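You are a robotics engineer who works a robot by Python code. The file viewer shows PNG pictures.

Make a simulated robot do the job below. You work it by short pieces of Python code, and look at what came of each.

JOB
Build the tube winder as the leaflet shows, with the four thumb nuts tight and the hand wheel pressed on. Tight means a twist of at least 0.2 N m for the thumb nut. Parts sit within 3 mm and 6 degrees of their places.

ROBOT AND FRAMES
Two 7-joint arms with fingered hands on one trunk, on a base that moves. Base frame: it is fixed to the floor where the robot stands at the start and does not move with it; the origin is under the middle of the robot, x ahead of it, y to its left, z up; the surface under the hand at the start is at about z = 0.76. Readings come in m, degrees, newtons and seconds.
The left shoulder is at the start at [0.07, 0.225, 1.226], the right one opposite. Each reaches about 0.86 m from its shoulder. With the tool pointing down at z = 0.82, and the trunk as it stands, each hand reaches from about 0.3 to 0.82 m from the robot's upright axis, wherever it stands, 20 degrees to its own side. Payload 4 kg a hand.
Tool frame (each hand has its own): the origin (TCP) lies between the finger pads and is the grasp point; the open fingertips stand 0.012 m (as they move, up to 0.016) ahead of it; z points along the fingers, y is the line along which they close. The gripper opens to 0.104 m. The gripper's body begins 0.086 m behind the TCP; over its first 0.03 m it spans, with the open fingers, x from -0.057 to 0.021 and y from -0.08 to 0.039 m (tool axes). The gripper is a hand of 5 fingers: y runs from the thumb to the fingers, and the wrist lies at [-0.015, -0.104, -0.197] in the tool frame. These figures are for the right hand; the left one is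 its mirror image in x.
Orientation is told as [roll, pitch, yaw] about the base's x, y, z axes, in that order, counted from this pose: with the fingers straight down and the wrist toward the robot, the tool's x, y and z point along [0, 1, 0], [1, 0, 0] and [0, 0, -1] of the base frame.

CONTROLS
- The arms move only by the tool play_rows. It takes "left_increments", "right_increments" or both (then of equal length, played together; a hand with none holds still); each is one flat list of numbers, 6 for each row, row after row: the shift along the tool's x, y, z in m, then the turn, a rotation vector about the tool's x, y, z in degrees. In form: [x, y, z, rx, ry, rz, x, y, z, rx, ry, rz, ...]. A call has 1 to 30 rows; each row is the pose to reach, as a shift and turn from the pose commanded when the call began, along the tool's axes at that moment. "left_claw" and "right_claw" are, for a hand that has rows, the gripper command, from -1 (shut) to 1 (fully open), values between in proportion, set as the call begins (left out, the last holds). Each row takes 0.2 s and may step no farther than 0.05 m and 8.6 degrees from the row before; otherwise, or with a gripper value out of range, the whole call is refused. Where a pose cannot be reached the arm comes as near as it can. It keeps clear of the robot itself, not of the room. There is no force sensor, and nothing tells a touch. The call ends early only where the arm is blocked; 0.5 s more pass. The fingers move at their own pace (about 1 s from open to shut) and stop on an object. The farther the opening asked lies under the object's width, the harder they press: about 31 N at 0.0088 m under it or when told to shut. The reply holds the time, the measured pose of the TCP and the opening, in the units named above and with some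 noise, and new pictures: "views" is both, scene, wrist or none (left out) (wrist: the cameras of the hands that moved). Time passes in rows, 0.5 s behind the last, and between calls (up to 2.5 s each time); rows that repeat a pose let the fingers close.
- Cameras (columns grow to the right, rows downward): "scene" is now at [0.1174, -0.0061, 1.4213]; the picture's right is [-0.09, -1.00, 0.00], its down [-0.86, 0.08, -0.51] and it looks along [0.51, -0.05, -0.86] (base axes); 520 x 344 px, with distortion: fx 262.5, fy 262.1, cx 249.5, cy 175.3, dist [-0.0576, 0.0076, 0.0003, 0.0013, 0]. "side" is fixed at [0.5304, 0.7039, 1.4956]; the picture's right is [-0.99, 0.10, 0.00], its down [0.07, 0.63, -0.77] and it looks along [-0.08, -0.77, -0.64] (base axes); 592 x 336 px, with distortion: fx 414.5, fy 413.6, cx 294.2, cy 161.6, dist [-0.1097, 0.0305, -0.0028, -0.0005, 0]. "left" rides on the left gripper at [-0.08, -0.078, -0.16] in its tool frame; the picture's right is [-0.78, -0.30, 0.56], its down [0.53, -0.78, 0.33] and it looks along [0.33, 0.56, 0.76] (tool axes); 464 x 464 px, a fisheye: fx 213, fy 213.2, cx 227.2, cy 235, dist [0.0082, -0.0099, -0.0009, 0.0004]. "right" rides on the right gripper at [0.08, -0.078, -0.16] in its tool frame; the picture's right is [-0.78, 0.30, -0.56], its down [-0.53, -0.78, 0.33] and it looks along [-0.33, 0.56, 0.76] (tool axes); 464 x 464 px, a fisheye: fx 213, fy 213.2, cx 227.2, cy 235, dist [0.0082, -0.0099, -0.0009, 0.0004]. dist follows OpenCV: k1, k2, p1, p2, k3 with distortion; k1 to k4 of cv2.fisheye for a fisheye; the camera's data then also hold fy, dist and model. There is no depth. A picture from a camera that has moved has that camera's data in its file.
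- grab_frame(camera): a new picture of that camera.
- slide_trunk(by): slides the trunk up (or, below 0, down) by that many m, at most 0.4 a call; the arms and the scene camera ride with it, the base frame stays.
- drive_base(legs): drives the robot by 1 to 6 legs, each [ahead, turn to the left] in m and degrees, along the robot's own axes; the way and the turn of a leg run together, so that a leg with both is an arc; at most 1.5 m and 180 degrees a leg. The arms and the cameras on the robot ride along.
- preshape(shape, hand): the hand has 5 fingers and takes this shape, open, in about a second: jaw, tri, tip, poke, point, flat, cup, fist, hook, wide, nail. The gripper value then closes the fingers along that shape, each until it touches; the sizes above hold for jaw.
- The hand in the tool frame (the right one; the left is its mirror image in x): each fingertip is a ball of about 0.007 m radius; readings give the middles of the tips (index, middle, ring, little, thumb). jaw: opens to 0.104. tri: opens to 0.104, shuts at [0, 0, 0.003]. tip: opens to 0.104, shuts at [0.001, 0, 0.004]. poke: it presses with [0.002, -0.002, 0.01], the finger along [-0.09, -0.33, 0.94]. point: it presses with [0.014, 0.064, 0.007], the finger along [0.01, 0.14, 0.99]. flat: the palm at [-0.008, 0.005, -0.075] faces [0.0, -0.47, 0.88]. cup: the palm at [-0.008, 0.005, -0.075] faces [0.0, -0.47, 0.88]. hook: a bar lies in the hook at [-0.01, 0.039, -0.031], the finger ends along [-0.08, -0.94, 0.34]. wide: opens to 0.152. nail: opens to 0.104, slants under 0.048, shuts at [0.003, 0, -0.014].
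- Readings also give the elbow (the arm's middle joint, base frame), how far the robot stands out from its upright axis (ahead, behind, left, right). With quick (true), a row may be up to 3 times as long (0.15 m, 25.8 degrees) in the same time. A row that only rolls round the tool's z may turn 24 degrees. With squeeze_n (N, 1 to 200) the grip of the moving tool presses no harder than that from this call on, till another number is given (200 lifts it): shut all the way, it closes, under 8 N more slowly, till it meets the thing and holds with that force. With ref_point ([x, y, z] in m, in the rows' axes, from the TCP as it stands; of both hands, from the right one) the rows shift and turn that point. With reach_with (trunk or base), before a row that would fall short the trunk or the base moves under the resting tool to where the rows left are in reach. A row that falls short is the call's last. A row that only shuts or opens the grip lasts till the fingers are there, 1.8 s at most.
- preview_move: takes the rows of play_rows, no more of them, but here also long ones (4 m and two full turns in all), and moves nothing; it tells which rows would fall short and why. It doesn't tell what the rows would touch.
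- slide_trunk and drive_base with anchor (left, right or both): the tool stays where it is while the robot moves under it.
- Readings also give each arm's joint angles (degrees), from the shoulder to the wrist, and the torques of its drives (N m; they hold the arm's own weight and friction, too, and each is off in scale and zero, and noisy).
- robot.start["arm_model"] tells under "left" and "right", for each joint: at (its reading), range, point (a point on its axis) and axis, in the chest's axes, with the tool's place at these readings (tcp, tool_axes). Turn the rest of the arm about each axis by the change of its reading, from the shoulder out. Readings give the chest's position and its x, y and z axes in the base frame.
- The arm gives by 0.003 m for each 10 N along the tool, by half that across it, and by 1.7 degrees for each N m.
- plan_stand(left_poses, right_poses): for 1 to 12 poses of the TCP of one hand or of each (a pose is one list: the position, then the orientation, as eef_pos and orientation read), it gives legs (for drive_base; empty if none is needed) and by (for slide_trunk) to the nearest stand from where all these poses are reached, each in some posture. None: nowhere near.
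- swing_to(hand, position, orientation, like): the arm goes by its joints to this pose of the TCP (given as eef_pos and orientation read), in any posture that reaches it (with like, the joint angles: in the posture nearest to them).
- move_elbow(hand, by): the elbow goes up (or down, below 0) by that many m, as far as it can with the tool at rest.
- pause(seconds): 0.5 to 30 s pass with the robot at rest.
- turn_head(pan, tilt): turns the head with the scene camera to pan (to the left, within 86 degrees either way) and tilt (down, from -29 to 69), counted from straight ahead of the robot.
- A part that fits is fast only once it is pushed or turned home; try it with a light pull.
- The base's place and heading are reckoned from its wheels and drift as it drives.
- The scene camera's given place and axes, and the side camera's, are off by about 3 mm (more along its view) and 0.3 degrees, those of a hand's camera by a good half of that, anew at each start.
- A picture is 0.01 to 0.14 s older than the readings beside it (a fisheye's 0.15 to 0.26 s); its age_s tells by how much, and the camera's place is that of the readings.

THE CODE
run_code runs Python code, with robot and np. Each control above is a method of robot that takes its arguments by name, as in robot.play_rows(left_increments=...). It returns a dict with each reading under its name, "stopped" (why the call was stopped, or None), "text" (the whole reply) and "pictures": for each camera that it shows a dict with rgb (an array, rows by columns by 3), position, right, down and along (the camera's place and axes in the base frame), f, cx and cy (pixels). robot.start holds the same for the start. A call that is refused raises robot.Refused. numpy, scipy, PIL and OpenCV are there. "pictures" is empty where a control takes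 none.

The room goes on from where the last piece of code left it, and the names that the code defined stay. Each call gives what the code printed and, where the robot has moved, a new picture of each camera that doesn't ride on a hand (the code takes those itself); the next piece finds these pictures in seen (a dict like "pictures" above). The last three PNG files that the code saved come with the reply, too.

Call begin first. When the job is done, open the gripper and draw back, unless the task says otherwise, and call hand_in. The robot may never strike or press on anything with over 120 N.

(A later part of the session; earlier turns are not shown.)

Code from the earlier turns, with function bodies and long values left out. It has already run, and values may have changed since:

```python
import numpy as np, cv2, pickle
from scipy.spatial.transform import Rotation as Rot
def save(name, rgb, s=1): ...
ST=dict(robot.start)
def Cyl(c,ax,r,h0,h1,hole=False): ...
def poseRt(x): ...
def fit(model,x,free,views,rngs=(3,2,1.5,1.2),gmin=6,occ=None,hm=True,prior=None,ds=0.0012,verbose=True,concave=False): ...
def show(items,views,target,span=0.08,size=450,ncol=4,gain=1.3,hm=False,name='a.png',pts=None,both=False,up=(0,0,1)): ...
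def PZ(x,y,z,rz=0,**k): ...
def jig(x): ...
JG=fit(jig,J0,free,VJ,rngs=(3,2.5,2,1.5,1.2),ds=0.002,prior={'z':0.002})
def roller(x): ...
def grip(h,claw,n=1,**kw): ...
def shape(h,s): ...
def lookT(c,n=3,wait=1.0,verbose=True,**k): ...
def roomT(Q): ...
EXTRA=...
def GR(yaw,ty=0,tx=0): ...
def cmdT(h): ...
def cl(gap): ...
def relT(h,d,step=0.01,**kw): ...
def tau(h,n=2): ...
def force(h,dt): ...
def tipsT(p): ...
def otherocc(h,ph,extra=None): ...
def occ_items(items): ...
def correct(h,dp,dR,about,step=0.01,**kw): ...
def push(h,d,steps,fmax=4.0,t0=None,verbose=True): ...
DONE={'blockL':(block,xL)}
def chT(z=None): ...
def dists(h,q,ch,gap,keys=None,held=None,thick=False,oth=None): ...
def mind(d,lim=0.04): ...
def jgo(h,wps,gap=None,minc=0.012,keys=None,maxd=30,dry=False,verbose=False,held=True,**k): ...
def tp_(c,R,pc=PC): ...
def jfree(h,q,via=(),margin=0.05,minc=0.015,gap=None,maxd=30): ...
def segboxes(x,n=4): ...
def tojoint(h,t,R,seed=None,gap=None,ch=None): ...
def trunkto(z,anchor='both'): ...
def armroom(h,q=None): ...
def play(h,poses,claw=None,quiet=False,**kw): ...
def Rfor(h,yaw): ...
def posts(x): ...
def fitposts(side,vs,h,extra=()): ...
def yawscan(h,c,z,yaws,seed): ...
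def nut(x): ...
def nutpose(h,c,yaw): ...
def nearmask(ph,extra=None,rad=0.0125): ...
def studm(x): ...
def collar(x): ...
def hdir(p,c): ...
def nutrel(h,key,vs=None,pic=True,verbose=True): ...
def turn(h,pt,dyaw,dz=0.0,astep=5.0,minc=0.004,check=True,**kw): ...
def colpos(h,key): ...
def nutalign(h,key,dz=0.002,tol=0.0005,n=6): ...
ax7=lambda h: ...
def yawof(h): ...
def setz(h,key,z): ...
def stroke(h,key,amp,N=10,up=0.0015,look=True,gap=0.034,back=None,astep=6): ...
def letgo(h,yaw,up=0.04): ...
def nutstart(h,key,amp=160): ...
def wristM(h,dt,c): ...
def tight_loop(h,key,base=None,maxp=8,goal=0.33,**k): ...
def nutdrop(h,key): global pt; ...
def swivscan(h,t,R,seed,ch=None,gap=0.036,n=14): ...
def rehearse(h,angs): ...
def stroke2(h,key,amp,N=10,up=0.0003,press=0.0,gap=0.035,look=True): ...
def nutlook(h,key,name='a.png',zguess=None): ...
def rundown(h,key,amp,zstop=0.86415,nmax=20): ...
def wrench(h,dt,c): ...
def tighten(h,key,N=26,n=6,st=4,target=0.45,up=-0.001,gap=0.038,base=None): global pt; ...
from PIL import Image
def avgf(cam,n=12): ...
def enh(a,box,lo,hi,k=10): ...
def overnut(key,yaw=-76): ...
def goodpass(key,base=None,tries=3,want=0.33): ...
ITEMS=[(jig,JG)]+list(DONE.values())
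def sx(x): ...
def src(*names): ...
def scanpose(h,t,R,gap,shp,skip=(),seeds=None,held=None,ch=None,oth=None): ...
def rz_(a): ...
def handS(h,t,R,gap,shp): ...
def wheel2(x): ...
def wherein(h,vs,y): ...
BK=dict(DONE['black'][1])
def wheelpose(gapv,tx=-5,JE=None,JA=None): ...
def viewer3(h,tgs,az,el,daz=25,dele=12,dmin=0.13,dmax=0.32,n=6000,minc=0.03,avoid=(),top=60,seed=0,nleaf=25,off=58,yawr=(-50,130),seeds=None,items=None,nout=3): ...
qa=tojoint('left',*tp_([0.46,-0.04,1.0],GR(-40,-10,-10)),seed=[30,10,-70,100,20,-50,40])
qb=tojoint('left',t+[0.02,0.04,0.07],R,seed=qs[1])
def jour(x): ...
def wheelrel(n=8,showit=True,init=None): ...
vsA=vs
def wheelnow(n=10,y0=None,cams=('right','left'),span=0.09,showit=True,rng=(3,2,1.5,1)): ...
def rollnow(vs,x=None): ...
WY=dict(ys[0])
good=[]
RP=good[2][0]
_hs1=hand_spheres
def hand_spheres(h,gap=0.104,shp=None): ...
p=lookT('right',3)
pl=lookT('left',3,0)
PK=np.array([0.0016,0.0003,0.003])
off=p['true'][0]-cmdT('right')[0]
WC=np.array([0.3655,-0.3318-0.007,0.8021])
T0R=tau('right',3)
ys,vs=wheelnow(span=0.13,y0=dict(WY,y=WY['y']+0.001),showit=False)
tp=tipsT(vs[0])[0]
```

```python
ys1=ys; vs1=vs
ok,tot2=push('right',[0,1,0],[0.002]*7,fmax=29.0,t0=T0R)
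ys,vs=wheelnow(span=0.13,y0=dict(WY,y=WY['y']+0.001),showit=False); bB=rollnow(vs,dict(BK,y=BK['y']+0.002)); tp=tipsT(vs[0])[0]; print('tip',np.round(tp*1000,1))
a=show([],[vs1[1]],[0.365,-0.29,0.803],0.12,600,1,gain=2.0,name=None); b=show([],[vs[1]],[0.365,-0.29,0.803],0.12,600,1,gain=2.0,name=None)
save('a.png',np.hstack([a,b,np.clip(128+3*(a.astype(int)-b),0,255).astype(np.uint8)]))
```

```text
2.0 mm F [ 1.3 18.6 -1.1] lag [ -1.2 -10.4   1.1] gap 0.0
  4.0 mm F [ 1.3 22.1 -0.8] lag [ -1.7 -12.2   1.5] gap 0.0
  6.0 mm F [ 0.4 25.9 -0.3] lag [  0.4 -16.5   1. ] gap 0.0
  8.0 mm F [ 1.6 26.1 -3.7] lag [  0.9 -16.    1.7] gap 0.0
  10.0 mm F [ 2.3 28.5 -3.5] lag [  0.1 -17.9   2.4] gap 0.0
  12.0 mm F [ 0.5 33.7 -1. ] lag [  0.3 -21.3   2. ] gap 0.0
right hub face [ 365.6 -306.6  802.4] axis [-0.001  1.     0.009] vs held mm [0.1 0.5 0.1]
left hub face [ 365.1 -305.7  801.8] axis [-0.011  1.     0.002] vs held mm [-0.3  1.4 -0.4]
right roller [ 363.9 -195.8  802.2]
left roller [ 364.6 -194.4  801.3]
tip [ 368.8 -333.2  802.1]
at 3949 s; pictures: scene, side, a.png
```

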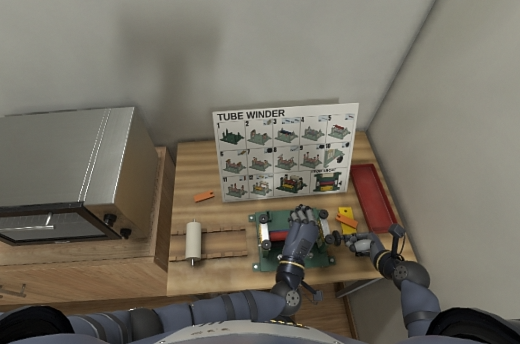

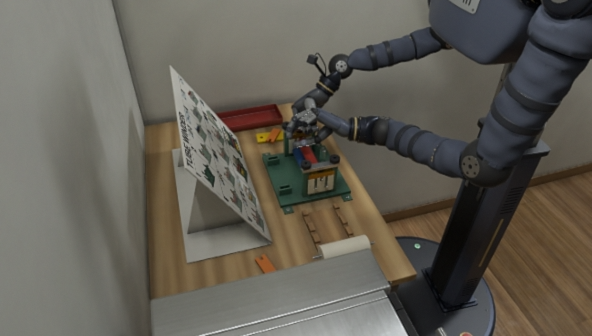

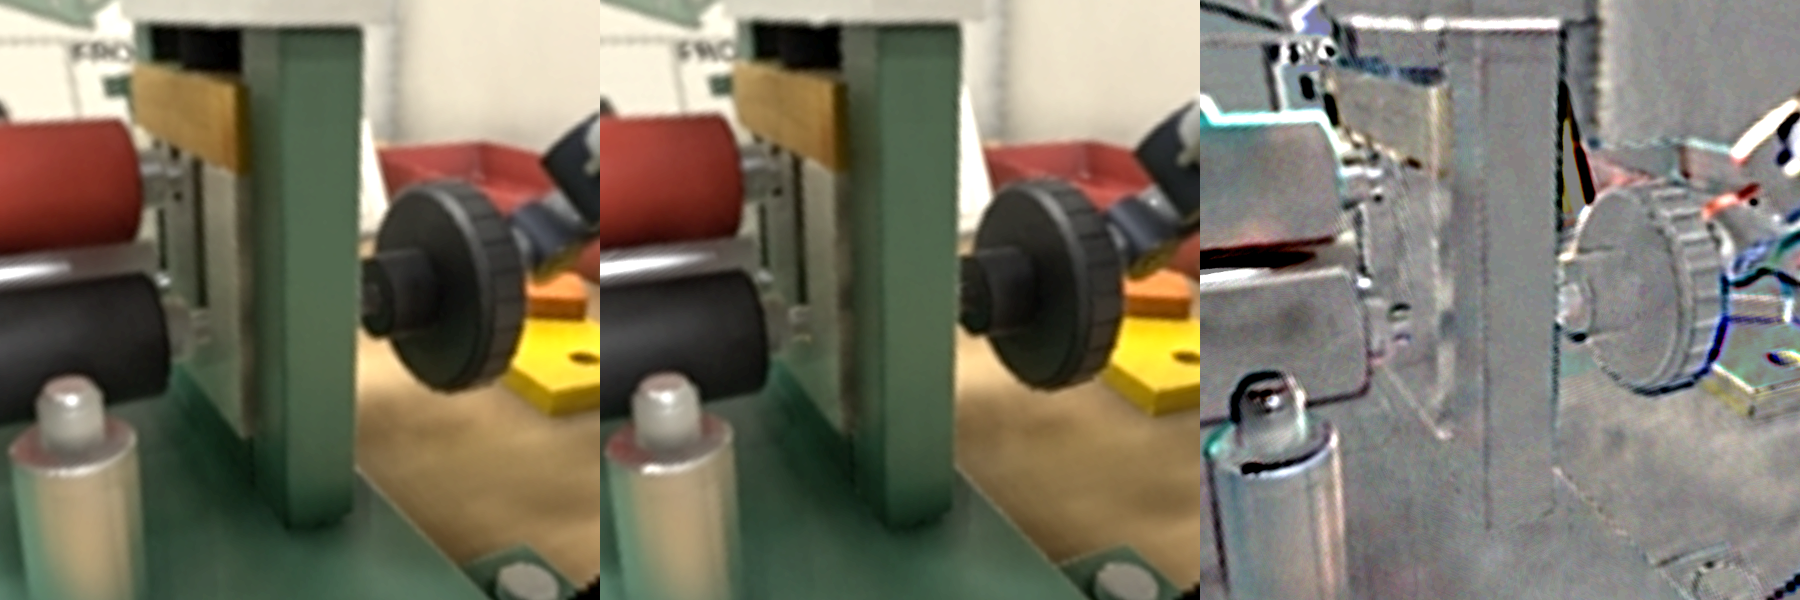

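```python
relT('right',[0,-0.040,0],step=0.004,minc=-0.05,skip=('black','wheel','jig'),quiet=True)
print(np.round(force('right',tau('right',2)-T0R),1))
RG=GR(0,0,-5)
jgo('right',[(WC-RP@PK+[0,-0.03,0.06],RP),(np.array([0.37,-0.36,0.89]),GR(0,15,-10))],minc=0.002)
shape('right','tri'); grip('right',cl(0.060),2,quiet=True)
cw=np.array([0.3652,-0.3064-0.0234+0.0056,0.8021])
jgo('right',[(cw-RG@[0,0.001,0.001]+[0,-0.004,0.05],RG),(cw-RG@[0,0.001,0.001]+[0,-0.001,0],RG)],minc=0.002,keys=[k for k in roomT(np.zeros((1,3))) if k not in('black',)],step=0.012)
ys,vs=wheelnow(span=0.13,y0=dict(WY,y=WY['y']+0.0015)); bB=rollnow(vs,dict(BK,y=BK['y']+0.002)); wherein('right',vs,ys[0])
```

```text
[-0.7 -1.2  0.5]
path clearance mm {'table': (19, 0), 'plate': (21, 0), 'black': (18, 0), 'wheel': (7, 0)}
  end q [-31.  32.   7. 116.  46. -37.  -1.] elbow [-0.072 -0.435  1.102] ik 0.0002
right at [ 0.37 -0.36  0.89] [ 15. -10.   0.] q [-31.1, 31.9, 6.8, 116.3, 45.9, -37.6, -0.4] chest 1.3507 {}
path clearance mm {'table': (29, 9), 'jig': (11, 9), 'plate': (25, 9), 'wheel': (6, 8)}
  end q [-27.  15.  -1. 109.  12. -39.   2.] elbow [-0.061 -0.342  1.056] ik 0.0002
right at [ 0.364 -0.325  0.803] [-0. -5.  0.] q [-26.4, 14.7, -1.2, 108.7, 11.6, -39.5, 1.6] chest 1.3507 {'table': 29, 'jig': 10, 'plate': 26, 'wheel': 7}
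right hub face [ 363.6 -307.5  801.5] axis [-0.018  1.     0.006] vs held mm [-1.6 -0.9 -0.8]
left hub face [ 364.2 -307.   800.9] axis [-0.011  1.     0.004] vs held mm [-1.1 -0.4 -1.3]
right roller [ 363.4 -195.4  801.4]
left roller [ 364.7 -194.8  802.7]
tips axial [15.8 -2.8  7.2] radial [38.  38.3 37. ] disc centre in tool [-1.5 -1.   2.3] axis [ 1.    -0.016 -0.007]
at 3961 s; pictures: scene, side, a.png
```

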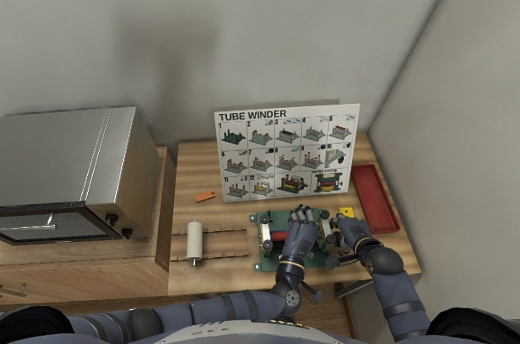

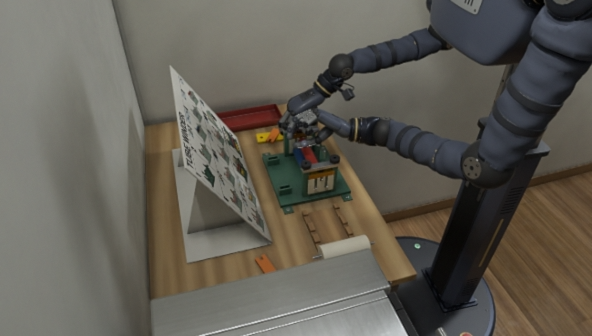

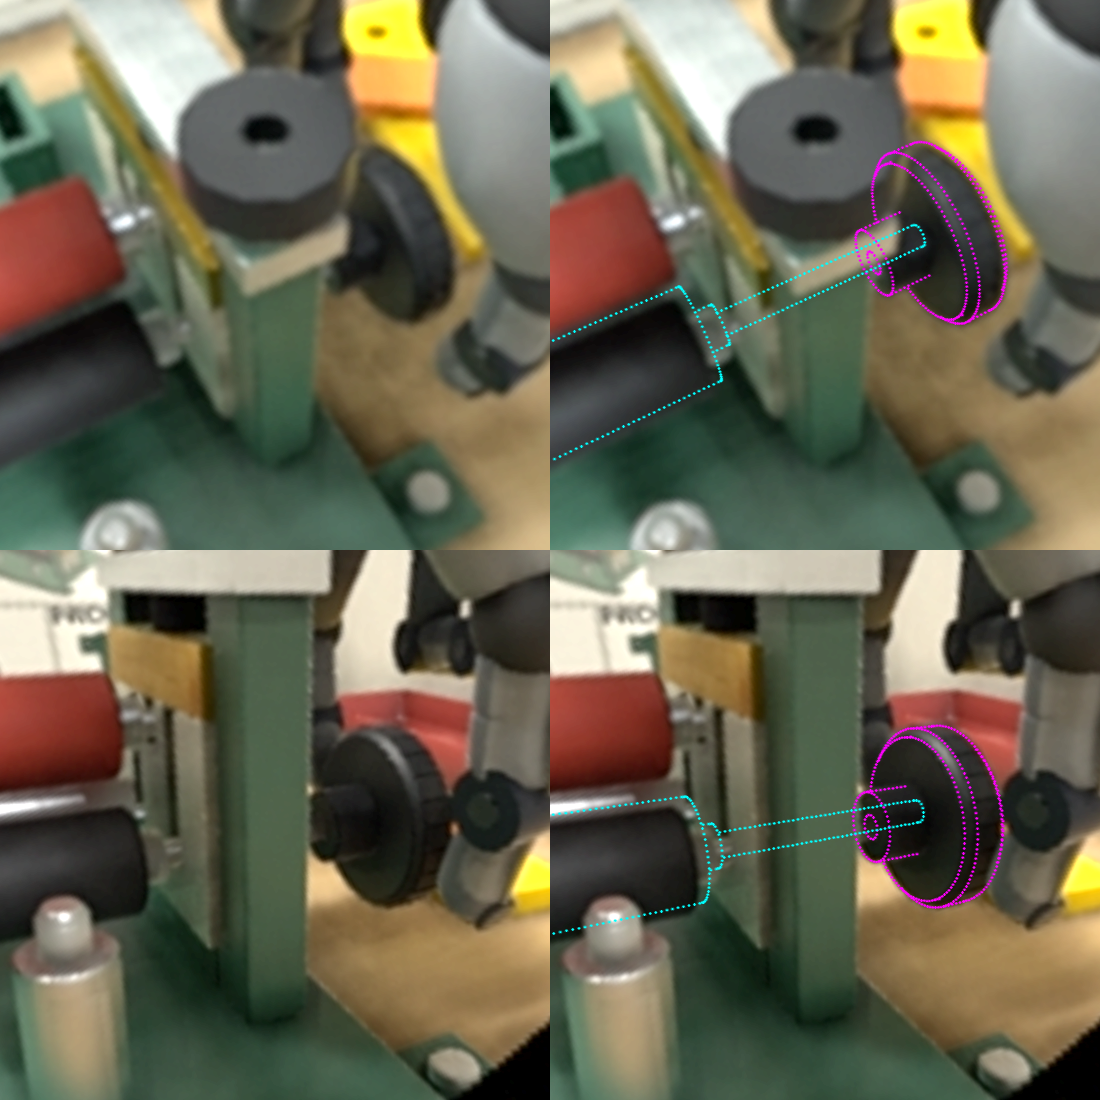

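```python
relT('right',[-0.0018,-0.0015,-0.0008],minc=-0.03,skip=('black','wheel'),quiet=True)
T0R=tau('right',3)
grip('right',cl(0.050),1,quiet=True); grip('right',-1,2,squeeze_n=4,quiet=True); grip('right',-1,2,squeeze_n=6)
ok,tot=push('right',[0,-1,0],[0.001]*4,fmax=5.0,t0=T0R)
ys,vs=wheelnow(span=0.13,y0=dict(WY,y=WY['y']-0.0005,x=WY['x']-0.001)); bB=rollnow(vs,dict(BK,y=BK['y'])); wherein('right',vs,ys[0])
```

```text
right pos [ 0.414  -0.2617  0.8016] ori [ 0.1 -5.2  9.7] err mm [ 0.6  0.2 -0.7] deg [ 0.1 -0.2  0.2] gap 0.039 q [-26.7, 14.8, -1.1, 108.7, 11.8, -39.1, 1.5] elb [-0.0023, -0.3475, 1.0561] t 3966.3
  1.0 mm F [-0.1 -1.   1.4] lag [ 1.5 -1.2  0.9] gap 0.0386
  2.0 mm F [ 1.8  0.2 -1.4] lag [-1.  -1.2  0.2] gap 0.0391
  3.0 mm F [ 0.1 -1.1  0.9] lag [-0.5 -0.1 -0.3] gap 0.0383
  4.0 mm F [ 0.2 -1.9  0.2] lag [ 0.1 -0.5 -0.6] gap 0.0365
right hub face [ 363.8 -311.2  801.8] axis [-0.005  1.     0.003] vs held mm [-0.7 -2.6 -0.4]
left hub face [ 363.5 -310.3  801.4] axis [-0.012  1.    -0.001] vs held mm [-0.8 -1.7 -0.7]
right roller [ 363.7 -199.5  801.1]
left roller [ 364.7 -198.7  802.6]
tips axial [13.9 -3.9  6. ] radial [22.2 26.3 28.3] disc centre in tool [0.7 1.4 1.1] axis [ 1.    -0.003 -0.004]
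at 3979 s; pictures: scene, side, a.png
```

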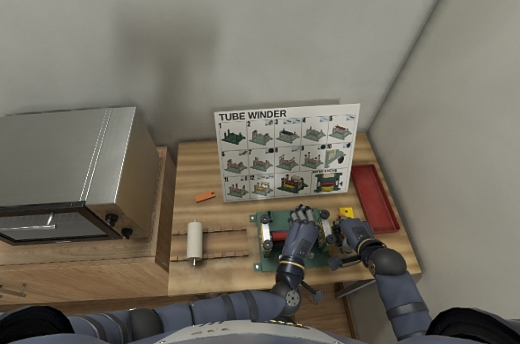

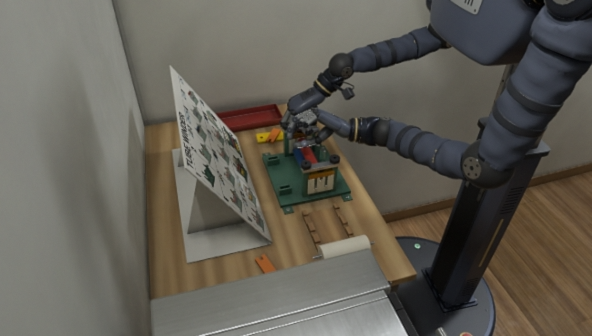

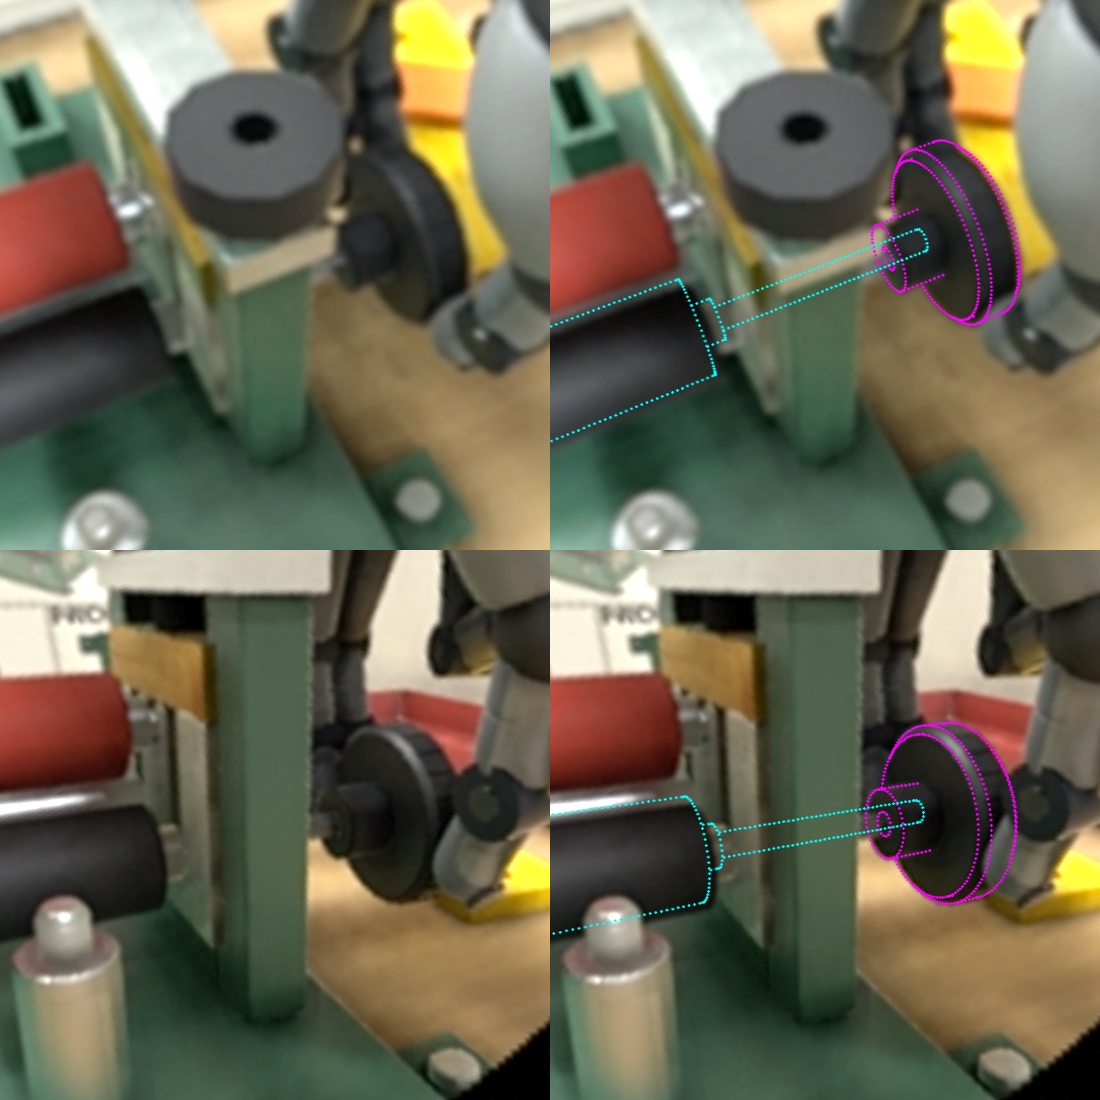

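```python
def cmpv(V,tg=[0.372,-0.197,0.815],span=0.19,size=900):
    return np.vstack([show([(roller,DONE['red'][1]),(roller,DONE['rod'][1]),(roller,BK)],[v],tg,span,size,1,gain=1.8,name=None)[size//4:size*3//4] for v in V])
save('a.png',cmpv([vsA[1],vs[1]],span=0.24,size=1200))
print(sx(DONE['rod'][1]))
```

```text
{'x': 0.3787, 'y': -0.1966, 'z': 0.8122, 'rx': 0.0, 'ry': 0.0, 'rz': 0.0, 'r': 0.0052, 'hl': 0.0695, 'R0': '..'}
at 3979 s; pictures: a.png
```

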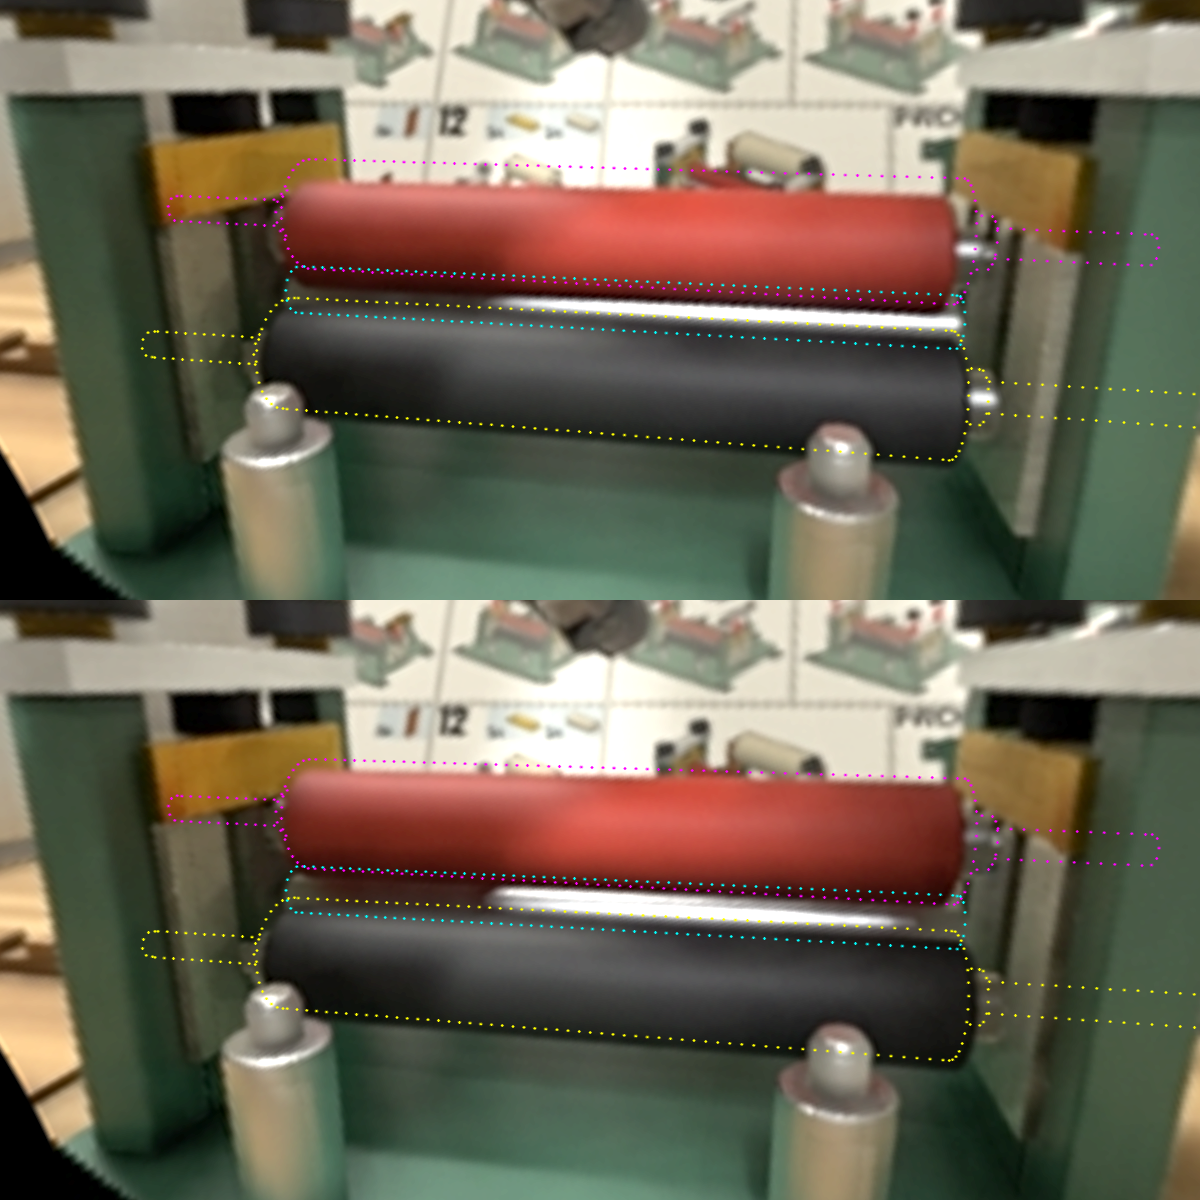

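```python
RD=dict(DONE['red'][1]); RO=dict(DONE['rod'][1]); BL=dict(DONE['blue'][1])
def body(x): return [Cyl([0,0,0],0,x['r'],-x['hl'],x['hl'])]
stat=[it for k,it in DONE.items() if k not in('black','red','rod','blue')]+[(jig,JG)]
def stack(V,tag):
    oc=lambda its:(lambda p,Pw,Pl: occ_items(stat+its)(p,Pw,Pl)&otherocc('right',V[0])(p,Pw,Pl)&otherocc('left',V[1])(p,Pw,Pl))
    print(tag)
    r=fit(body,dict(RD,z=0.8265),['x','y','z','rx','rz'],V,rngs=(5,3,2,1.2),occ=oc([(body,RO)]),prior={'x':0.001,'y':0.003,'z':0.004,'rx':1,'rz':1})
    b=fit(body,BK,['x','y','z','rx','rz'],V,rngs=(4,3,2,1.2),occ=oc([(body,r)]),prior={'x':0.001,'y':0.003,'z':0.002,'rx':1,'rz':1})
    return r,b
rA,bA=stack(vsA,'before'); rB,bB=stack(vs,'now')
T=[show([(body,r),(body,b)],[v],[0.372,-0.25,0.815],0.08,480,1,gain=2.0,name=None,both=False) for V,r,b in((vsA,rA,bA),(vs,rB,bB)) for v in V]
T2=[show([],[v],[0.372,-0.25,0.815],0.08,480,1,gain=2.0,name=None) for V in(vsA,vs) for v in V]
save('a.png',np.vstack([np.hstack(T),np.hstack(T2)]))
```

```text
before
fit n 366 med 0.25 x=379.00(0.15) y=-196.96(0.17) z=824.87(0.09) rx=-0.05(0.12) rz=0.08(0.26)
fit n 405 med 0.3 x=363.73(0.17) y=-198.67(0.20) z=802.18(0.13) rx=-1.48(0.15) rz=-0.09(0.24)
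now
fit n 458 med 0.19 x=378.13(0.15) y=-197.82(0.16) z=827.28(0.07) rx=0.06(0.11) rz=0.41(0.26)
fit n 329 med 0.45 x=365.06(0.22) y=-199.26(0.17) z=801.75(0.14) rx=-1.09(0.20) rz=1.60(0.31)
at 3979 s; pictures: a.png
```

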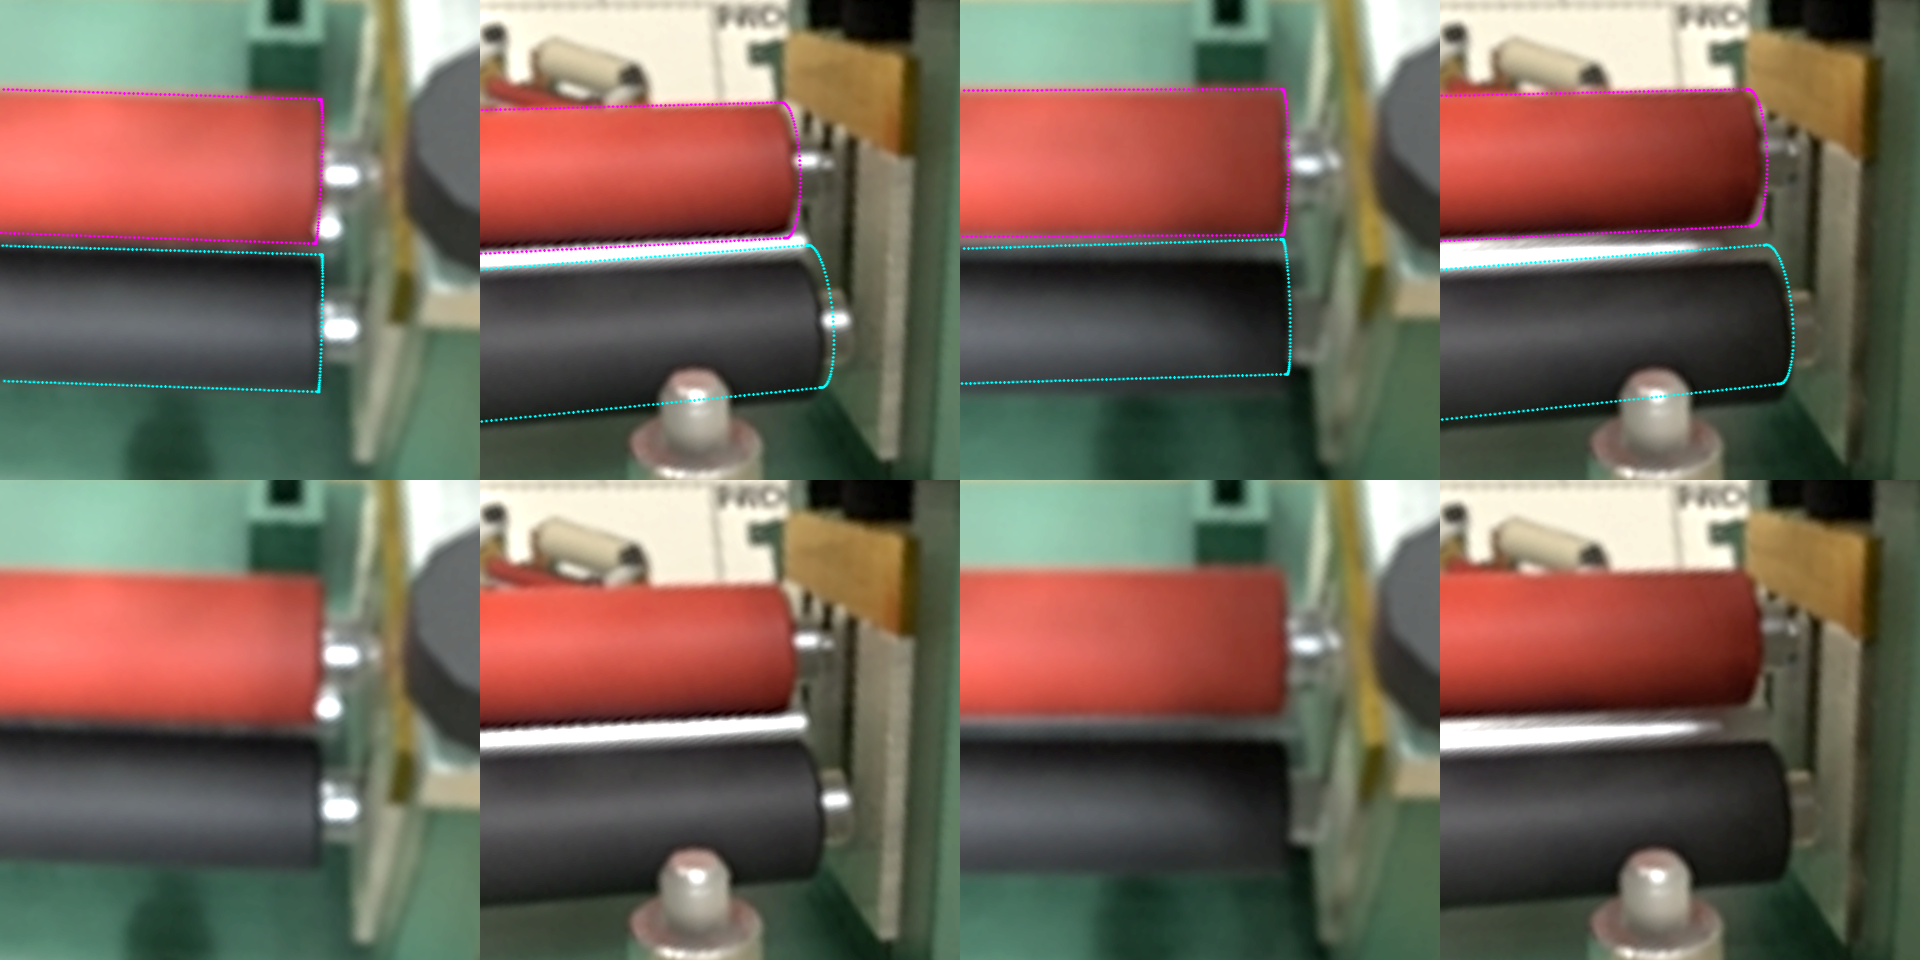

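```python
def redz(p,x):
    oc=lambda p,Pw,Pl: occ_items(stat)(p,Pw,Pl)&(Pw[:,2]>x['z']-0.002)
    return fit(body,x,['y','z','rx'],[p],rngs=(4,3,2,1.2),occ=oc,prior={'y':0.003,'z':0.004,'rx':1},verbose=False)
r0=dict(rB,x=0.3785)
print('before',sx(redz(vsA[1],dict(r0,z=0.825)))); rr=redz(vs[1],r0); print('now',sx(rr))
cw=np.array([0.3640,-0.3285,0.8015])
def spin(a):
    t,R=cmdT('right'); dR=Rot.from_rotvec(np.radians(a)*np.array([0,1,0])).as_matrix()
    correct('right',np.zeros(3),dR,cw,minc=-0.03,skip=('black','wheel'))
frames=[vs[1]]; tot=0
for i in range(4):
    spin(4); tot+=4; p=lookT('left',6,0.5,False); rr=redz(p,rr); frames.append(p)
    print(tot,'red z',round(rr['z']*1000,2),'y',round(rr['y']*1000,2),'rx',round(rr['rx'],2),'gap',ST['right_finger_gap'],'room',round(armroom('right'),3),mind(dists('right',np.array(ST['right_joint angles']),chT(),0.038,keys=('jig','plate')),0.02))
save('a.png',np.hstack([show([],[v],[0.37,-0.28,0.812],0.11,600,1,gain=2.0,name=None) for v in (frames[0],frames[2],frames[4])]))
```

```text
before {'x': 0.3785, 'y': -0.1963, 'z': 0.8249, 'rx': -0.0337, 'ry': 0.0, 'rz': 0.4114, 'r': 0.0117, 'hl': 0.0653, 'rc': 0.005, 'hc': 0.0708, 'rj': 0.0028, 'j0': 0.098, 'j1': 0.098, 'R0': '..'}
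now {'x': 0.3785, 'y': -0.1973, 'z': 0.8273, 'rx': 0.0143, 'ry': 0.0, 'rz': 0.4114, 'r': 0.0117, 'hl': 0.0653, 'rc': 0.005, 'hc': 0.0708, 'rj': 0.0028, 'j0': 0.098, 'j1': 0.098, 'R0': '..'}
4 red z 827.57 y -197.22 rx -0.01 gap 0.0372 room 0.165 {'jig': 16}
8 red z 827.67 y -197.07 rx -0.07 gap 0.0369 room 0.161 {'jig': 16}
12 red z 827.62 y -197.28 rx -0.14 gap 0.0387 room 0.159 {'jig': 15, 'plate': 19}
16 red z 827.68 y -197.05 rx -0.05 gap 0.0382 room 0.155 {'jig': 16, 'plate': 17}
at 3993 s; pictures: scene, side, a.png
```

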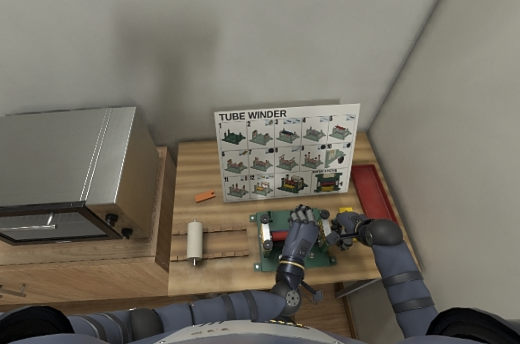

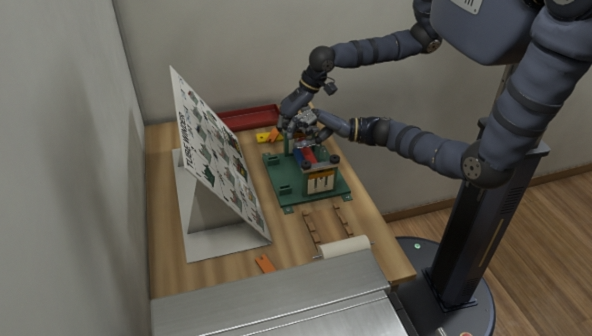

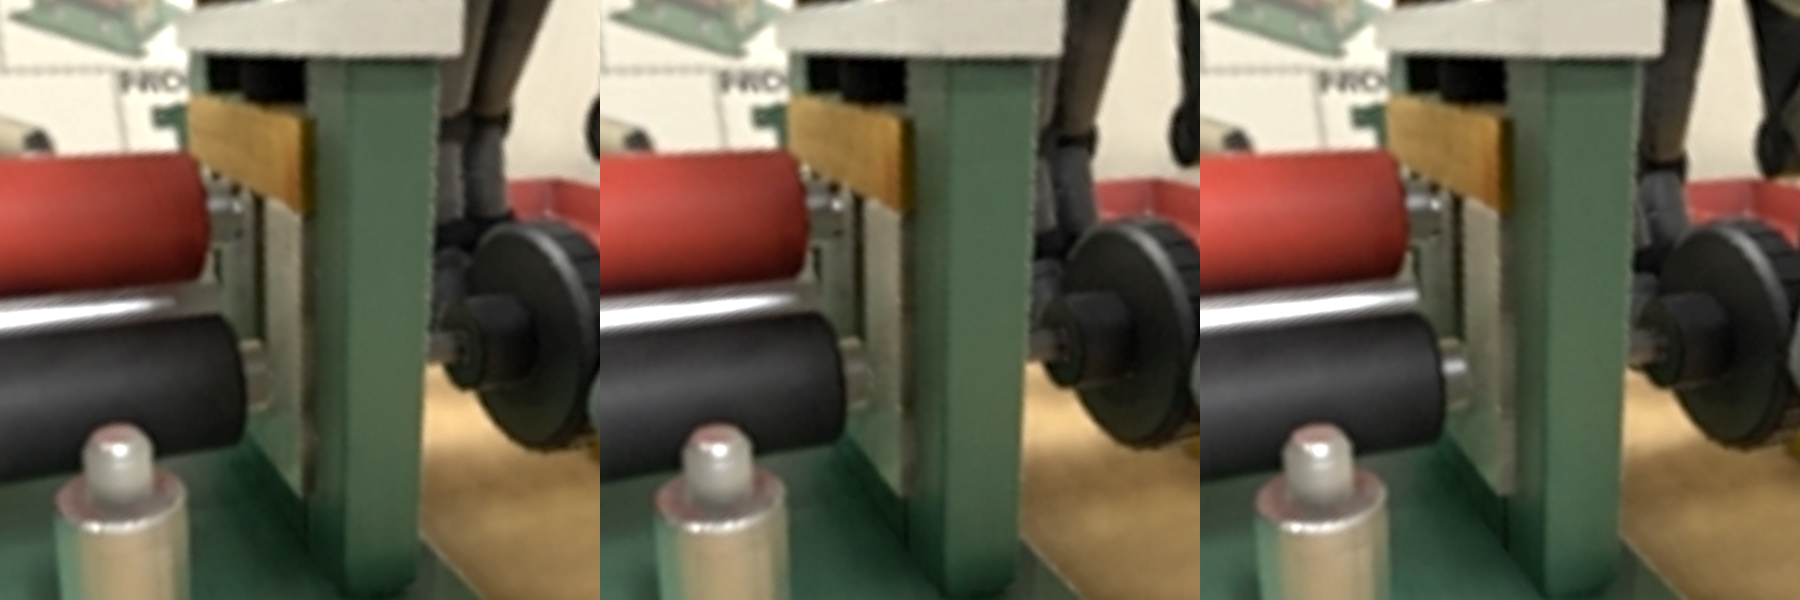

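```python
def blacky(p,x):
    oc=lambda p,Pw,Pl: occ_items(stat)(p,Pw,Pl)&((Pw[:,2]<x['z']+0.004)|(np.abs(Pl[:,0])>x['hl']-1e-5))
    return fit(body,x,['y','z'],[p],rngs=(4,3,2,1.2),occ=oc,prior={'y':0.003,'z':0.002},verbose=False)
B0=dict(BK,rx=0.,rz=0.,x=0.364,z=0.8012)
for nm,v in(('before',vsA[1]),('stop',vs1[1]),('now',frames[-1])): b=blacky(v,dict(B0,y=-0.195 if nm=='stop' else -0.198)); print(nm,round(b['y']*1000,2),round(b['z']*1000,2))
relT('right',[0,0.0018,0],minc=-0.03,skip=('black','wheel'),quiet=True)
p=lookT('left',6,0.5,False); b=blacky(p,dict(B0,y=-0.1975)); print(round(b['y']*1000,2),round(b['z']*1000,2),round(redz(p,rr)['z']*1000,2))
```

```text
before -197.48 801.08
stop -194.35 800.88
now -198.54 801.01
-197.36 801.01 827.68
at 3999 s; pictures: scene, side
```

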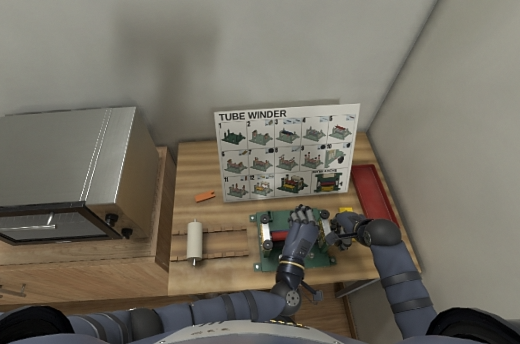

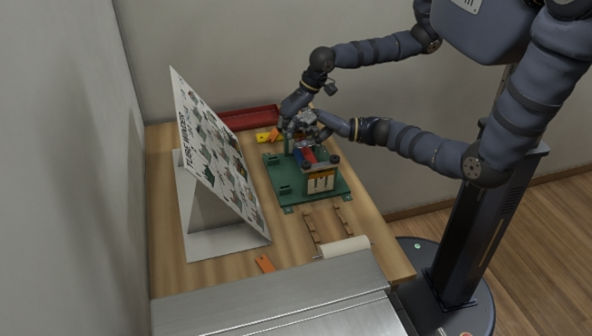

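```python
grip('right',cl(0.060),3); 
t,R=cmdT('right'); relT('right',-0.05*R[:,2]+[0,-0.006,0],step=0.008,minc=-0.01,skip=('black','wheel'),quiet=True)
p=lookT('left',10,0.5,False); b=blacky(p,dict(B0,y=-0.1975)); print(round(b['y']*1000,2),round(b['z']*1000,2),round(redz(p,rr)['z']*1000,2)); PLfront=p
EXTRA['wheel']=[([0.341,-0.334,0.778],[0.388,-0.320,0.825]),([0.355,-0.322,0.792],[0.374,-0.307,0.811])]
grip('right',cl(0.01),1,quiet=True)
qs=viewer3('right',[[0.378,-0.2925,0.826],[0.392,-0.2925,0.802]],-75,30,daz=25,dele=14,dmin=0.09,dmax=0.2,n=30000,minc=0.025,top=100,nleaf=15,items=ITEMS+[(wheel2,dict(WY,y=WY['y']-0.0015))],seeds=[[-10,14,30,113,58,-70,-47],[10,30,-35,105,0,-50,20]])
```

```text
right pos [ 0.4142 -0.2637  0.8016] ori [-0.1 10.7  9.8] err mm [ 0.1  0.3 -1.1] deg [-0.  -0.3  0.3] gap 0.06 q [-17.2, 16.7, -3.3, 107.5, 13.2, -62.6, 3.6] elb [0.0498, -0.3526, 1.0422] t 4000.4
-197.04 801.0 827.71
0 candidates
at 4004 s; pictures: scene, side
```

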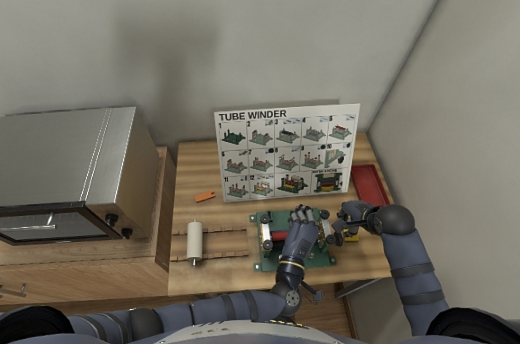

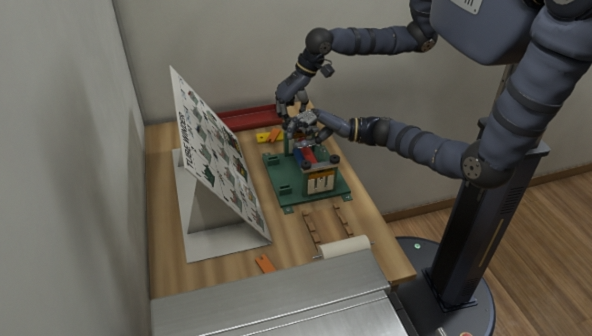

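```python
jfree('left',qb); jfree('left',qa)
WY2=dict(WY,y=WY['y']-0.0015,x=0.364,z=0.8015)
qsR=viewer3('right',[[0.378,-0.298,0.826],[0.392,-0.298,0.802]],-85,28,daz=35,dele=16,dmin=0.09,dmax=0.2,n=20000,minc=0.025,top=100,nleaf=15,items=ITEMS+[(wheel2,WY2)],seeds=[[-10,14,30,113,58,-70,-47],[10,30,-35,105,0,-50,20]],nout=4)
qsL=viewer3('left',[[0.378,-0.096,0.826],[0.392,-0.096,0.802],[0.364,-0.096,0.802]],100,22,daz=20,dele=12,dmin=0.09,dmax=0.2,n=20000,minc=0.025,top=100,nleaf=15,items=ITEMS,nout=4)
```

```text
path clearance mm {'jig': (40, 0), 'black': (30, 0), 'self': (24, 0)}
left at [ 0.436 -0.162  0.954] [ 51.6 -42.2 -58.8] q [6.9, 8.6, -73.1, 92.3, -85.8, -57.2, 60.5] chest 1.3506 {}
path clearance mm {}
left at [ 0.461 -0.038  1.005] [-10. -10. -40.] q [32.8, 41.4, -59.6, 122.4, 31.3, -54.6, 37.6] chest 1.3508 {}
510 candidates
viewer d 0.09 az -113 el 33 at [ 0.517 -0.254  0.844] [-30. -43.  85.] [  13.   10.   12.   52.   96.  -82. -134.] {'leaf': 38, 'jig': 27, 'wheel': 32}
viewer d 0.091 az -103 el 38 at [ 0.493 -0.214  0.886] [-35. -56. 104.] [  20.   13.    2.   41.  108.  -97. -136.] {'jig': 26, 'wheel': 36}
viewer d 0.091 az -97 el 35 at [ 0.497 -0.215  0.851] [-19. -53.  93.] [  26.   11.    5.   30.   96.  -97. -134.] {'jig': 28, 'wheel': 38}
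viewer d 0.091 az -99 el 31 at [ 0.538 -0.265  0.863] [-40. -44.  90.] [  15.   11.   13.   50.   98.  -83. -140.] {'leaf': 29, 'wheel': 36}
462 candidates
viewer d 0.091 az 102 el 28 at [ 0.513 -0.139  0.877] [  60.  -27. -107.] [ 12.  16. -50.  76. -32.  20.  -1.] {'jig': 25}
viewer d 0.091 az 106 el 20 at [ 0.505 -0.136  0.863] [  49.  -44. -102.] [ 21.  19. -65.  65.   6.  34. -11.] {'jig': 21, 'rolls': 36}
viewer d 0.094 az 93 el 29 at [ 0.495 -0.166  0.877] [  47.  -46. -114.] [ 22.  13. -55.  59. -26.  44.  16.] {'jig': 25}
viewer d 0.097 az 83 el 30 at [ 0.527 -0.149  0.839] [  42.  -29. -104.] [ 27.  17. -64.  64. -30.  22.  21.] {'leaf': 24, 'jig': 31}
at 4011 s; pictures: scene, side
```

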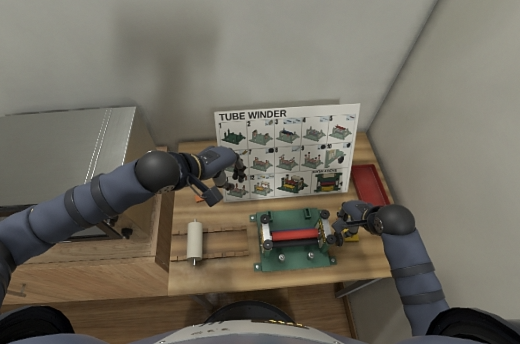

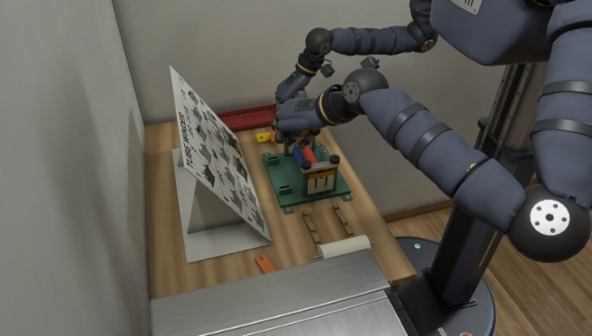

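```python
RPARK=lambda: jfree('right',tojoint('right',*tp_([0.44,-0.42,0.97],GR(20,0,-20)),seed=[-10,14,30,113,58,-70,-47]))
RPARK()
jfree('left',qsL[0])
pL=lookT('left',12)
its=[DONE['blockL'],(roller,dict(RD,z=0.8277,x=0.3785,y=-0.1972,rx=0,rz=0)),(roller,dict(B0,y=-0.197)),(roller,dict(BL,rx=0,rz=0))]
show(its,[pL],[0.378,-0.10,0.815],0.09,800,2,gain=1.5,both=True)
```

```text
right ik 0.0 [  2.  -2.  43. 113.  49. -86. -60.] {'rwall': 38}
path clearance mm {'rwall': (38, 12), 'jig': (19, 0), 'black': (38, 0), 'wheel': (15, 0)}
  dt 1.1 chest 1.3505 elbow mm 77 err [-0.2 -0.   0.3] {}
  dt 0.7 chest 1.3505 elbow mm 97 err [-1.4 -0.5  0.1] {}
right at [ 0.439 -0.42   0.973] [  0. -20.  20.] q [-9.0, 11.8, 30.8, 113.5, 57.2, -70.9, -47.7] chest 1.3505 {}
path clearance mm {'jig': (25, 14)}
left at [ 0.513 -0.139  0.877] [  59.8  -26.8 -106.7] q [12.9, 17.1, -50.9, 76.3, -29.5, 19.2, -2.4] chest 1.3507 {'jig': 26}
loc left 77 med 0.055 d [-0.54 -0.19  0.95] [-0.09  0.    0.15] tool-cmd(T) mm [ 0.59 -0.01  0.5 ] [-0.13  0.2   0.3 ]
at 4018 s; pictures: scene, side, a.png
```

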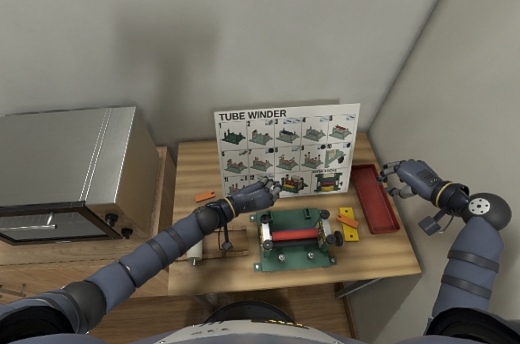

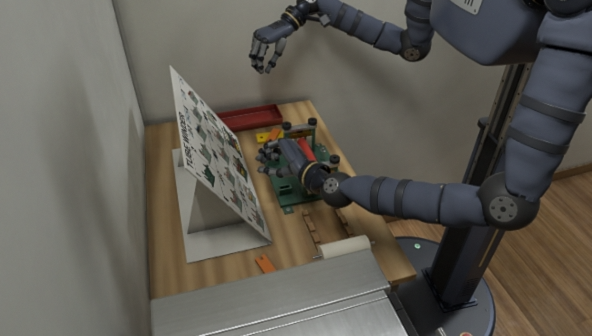

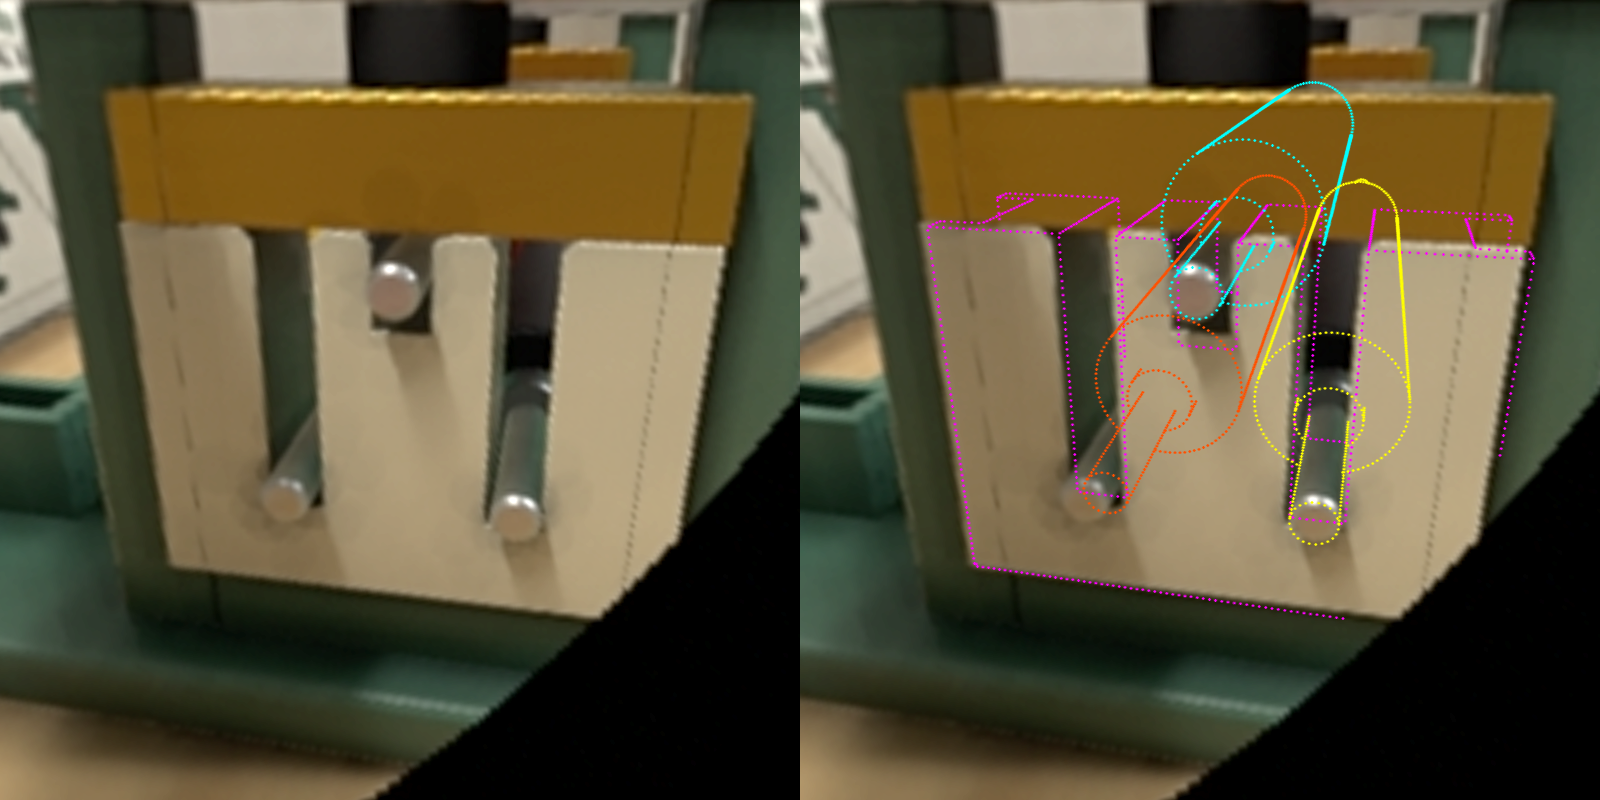

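```python
def endf(x): return [Cyl([0,0,0],1,x['r'],-0.003,0)]
def redj(p,x=None):
    x=x or PZ(0.3785,-0.0990,0.8277,r=0.0027)
    oc=lambda p,Pw,Pl: Pl[:,1]>-0.0005
    return fit(endf,x,['x','z'],[p],rngs=(4,3,2,1.5),occ=oc,prior={'x':0.001,'z':0.004},verbose=False,ds=0.0005)
rj=redj(pL); print(sx(rj))
grip('right',cl(0.060),1,quiet=True)
cw=np.array([0.3640,-0.3275,0.8013]); PW=np.array([0,0.001,0.001])
RG=GR(0,0,-28)
kk=[k for k in roomT(np.zeros((1,3))) if k not in('black',)]
q=tojoint('right',cw-RG@PW-0.07*RG[:,2]+[0,-0.01,0],RG,seed=[-30,20,-5,105,0,-20,20]); jfree('right',q)
jgo('right',[(cw-RG@PW+[0,-0.001,0],RG)],minc=0.002,keys=kk,step=0.012)
ys,vs=wheelnow(span=0.13,y0=WY2,cams=('right',)); wherein('right',vs,ys[0])
```

```text
{'x': 0.3783, 'y': -0.099, 'z': 0.828, 'rx': 0.0, 'ry': 0.0, 'rz': 0.0, 'r': 0.0027}
right ik 0.0 [-44.  19.   2. 115.  -4.  -5.  20.] {'jig': 29, 'wheel': 39}
path clearance mm {'jig': (29, 13), 'wheel': (37, 13)}
right at [ 0.33  -0.337  0.864] [ -0. -28.  -0.] q [-43.9, 18.2, 1.7, 115.0, -0.4, -5.9, 16.2] chest 1.3503 {'jig': 28}
path clearance mm {'table': (14, 5), 'jig': (14, 5), 'plate': (35, 5), 'wheel': (-4, 5)}
  end q [-33.  15.  -2. 100.  -2.  -1.  15.] elbow [-0.096 -0.34   1.073] ik 0.0
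Traceback (most recent call last):
  File "code396", line 12, in <module>
    jgo('right',[(cw-RG@PW+[0,-0.001,0],RG)],minc=0.002,keys=kk,step=0.012)
    ~~~^^^^^^^^^^^^^^^^^^^^^^^^^^^^^^^^^^^^^^^^^^^^^^^^^^^^^^^^^^^^^^^^^^^^
  File "code161", line 31, in jgo
    if c<minc or em>0.001: raise RuntimeError('unsafe')
                           ^^^^^^^^^^^^^^^^^^^^^^^^^^^^
RuntimeError: unsafe
at 4023 s; pictures: scene, side
```

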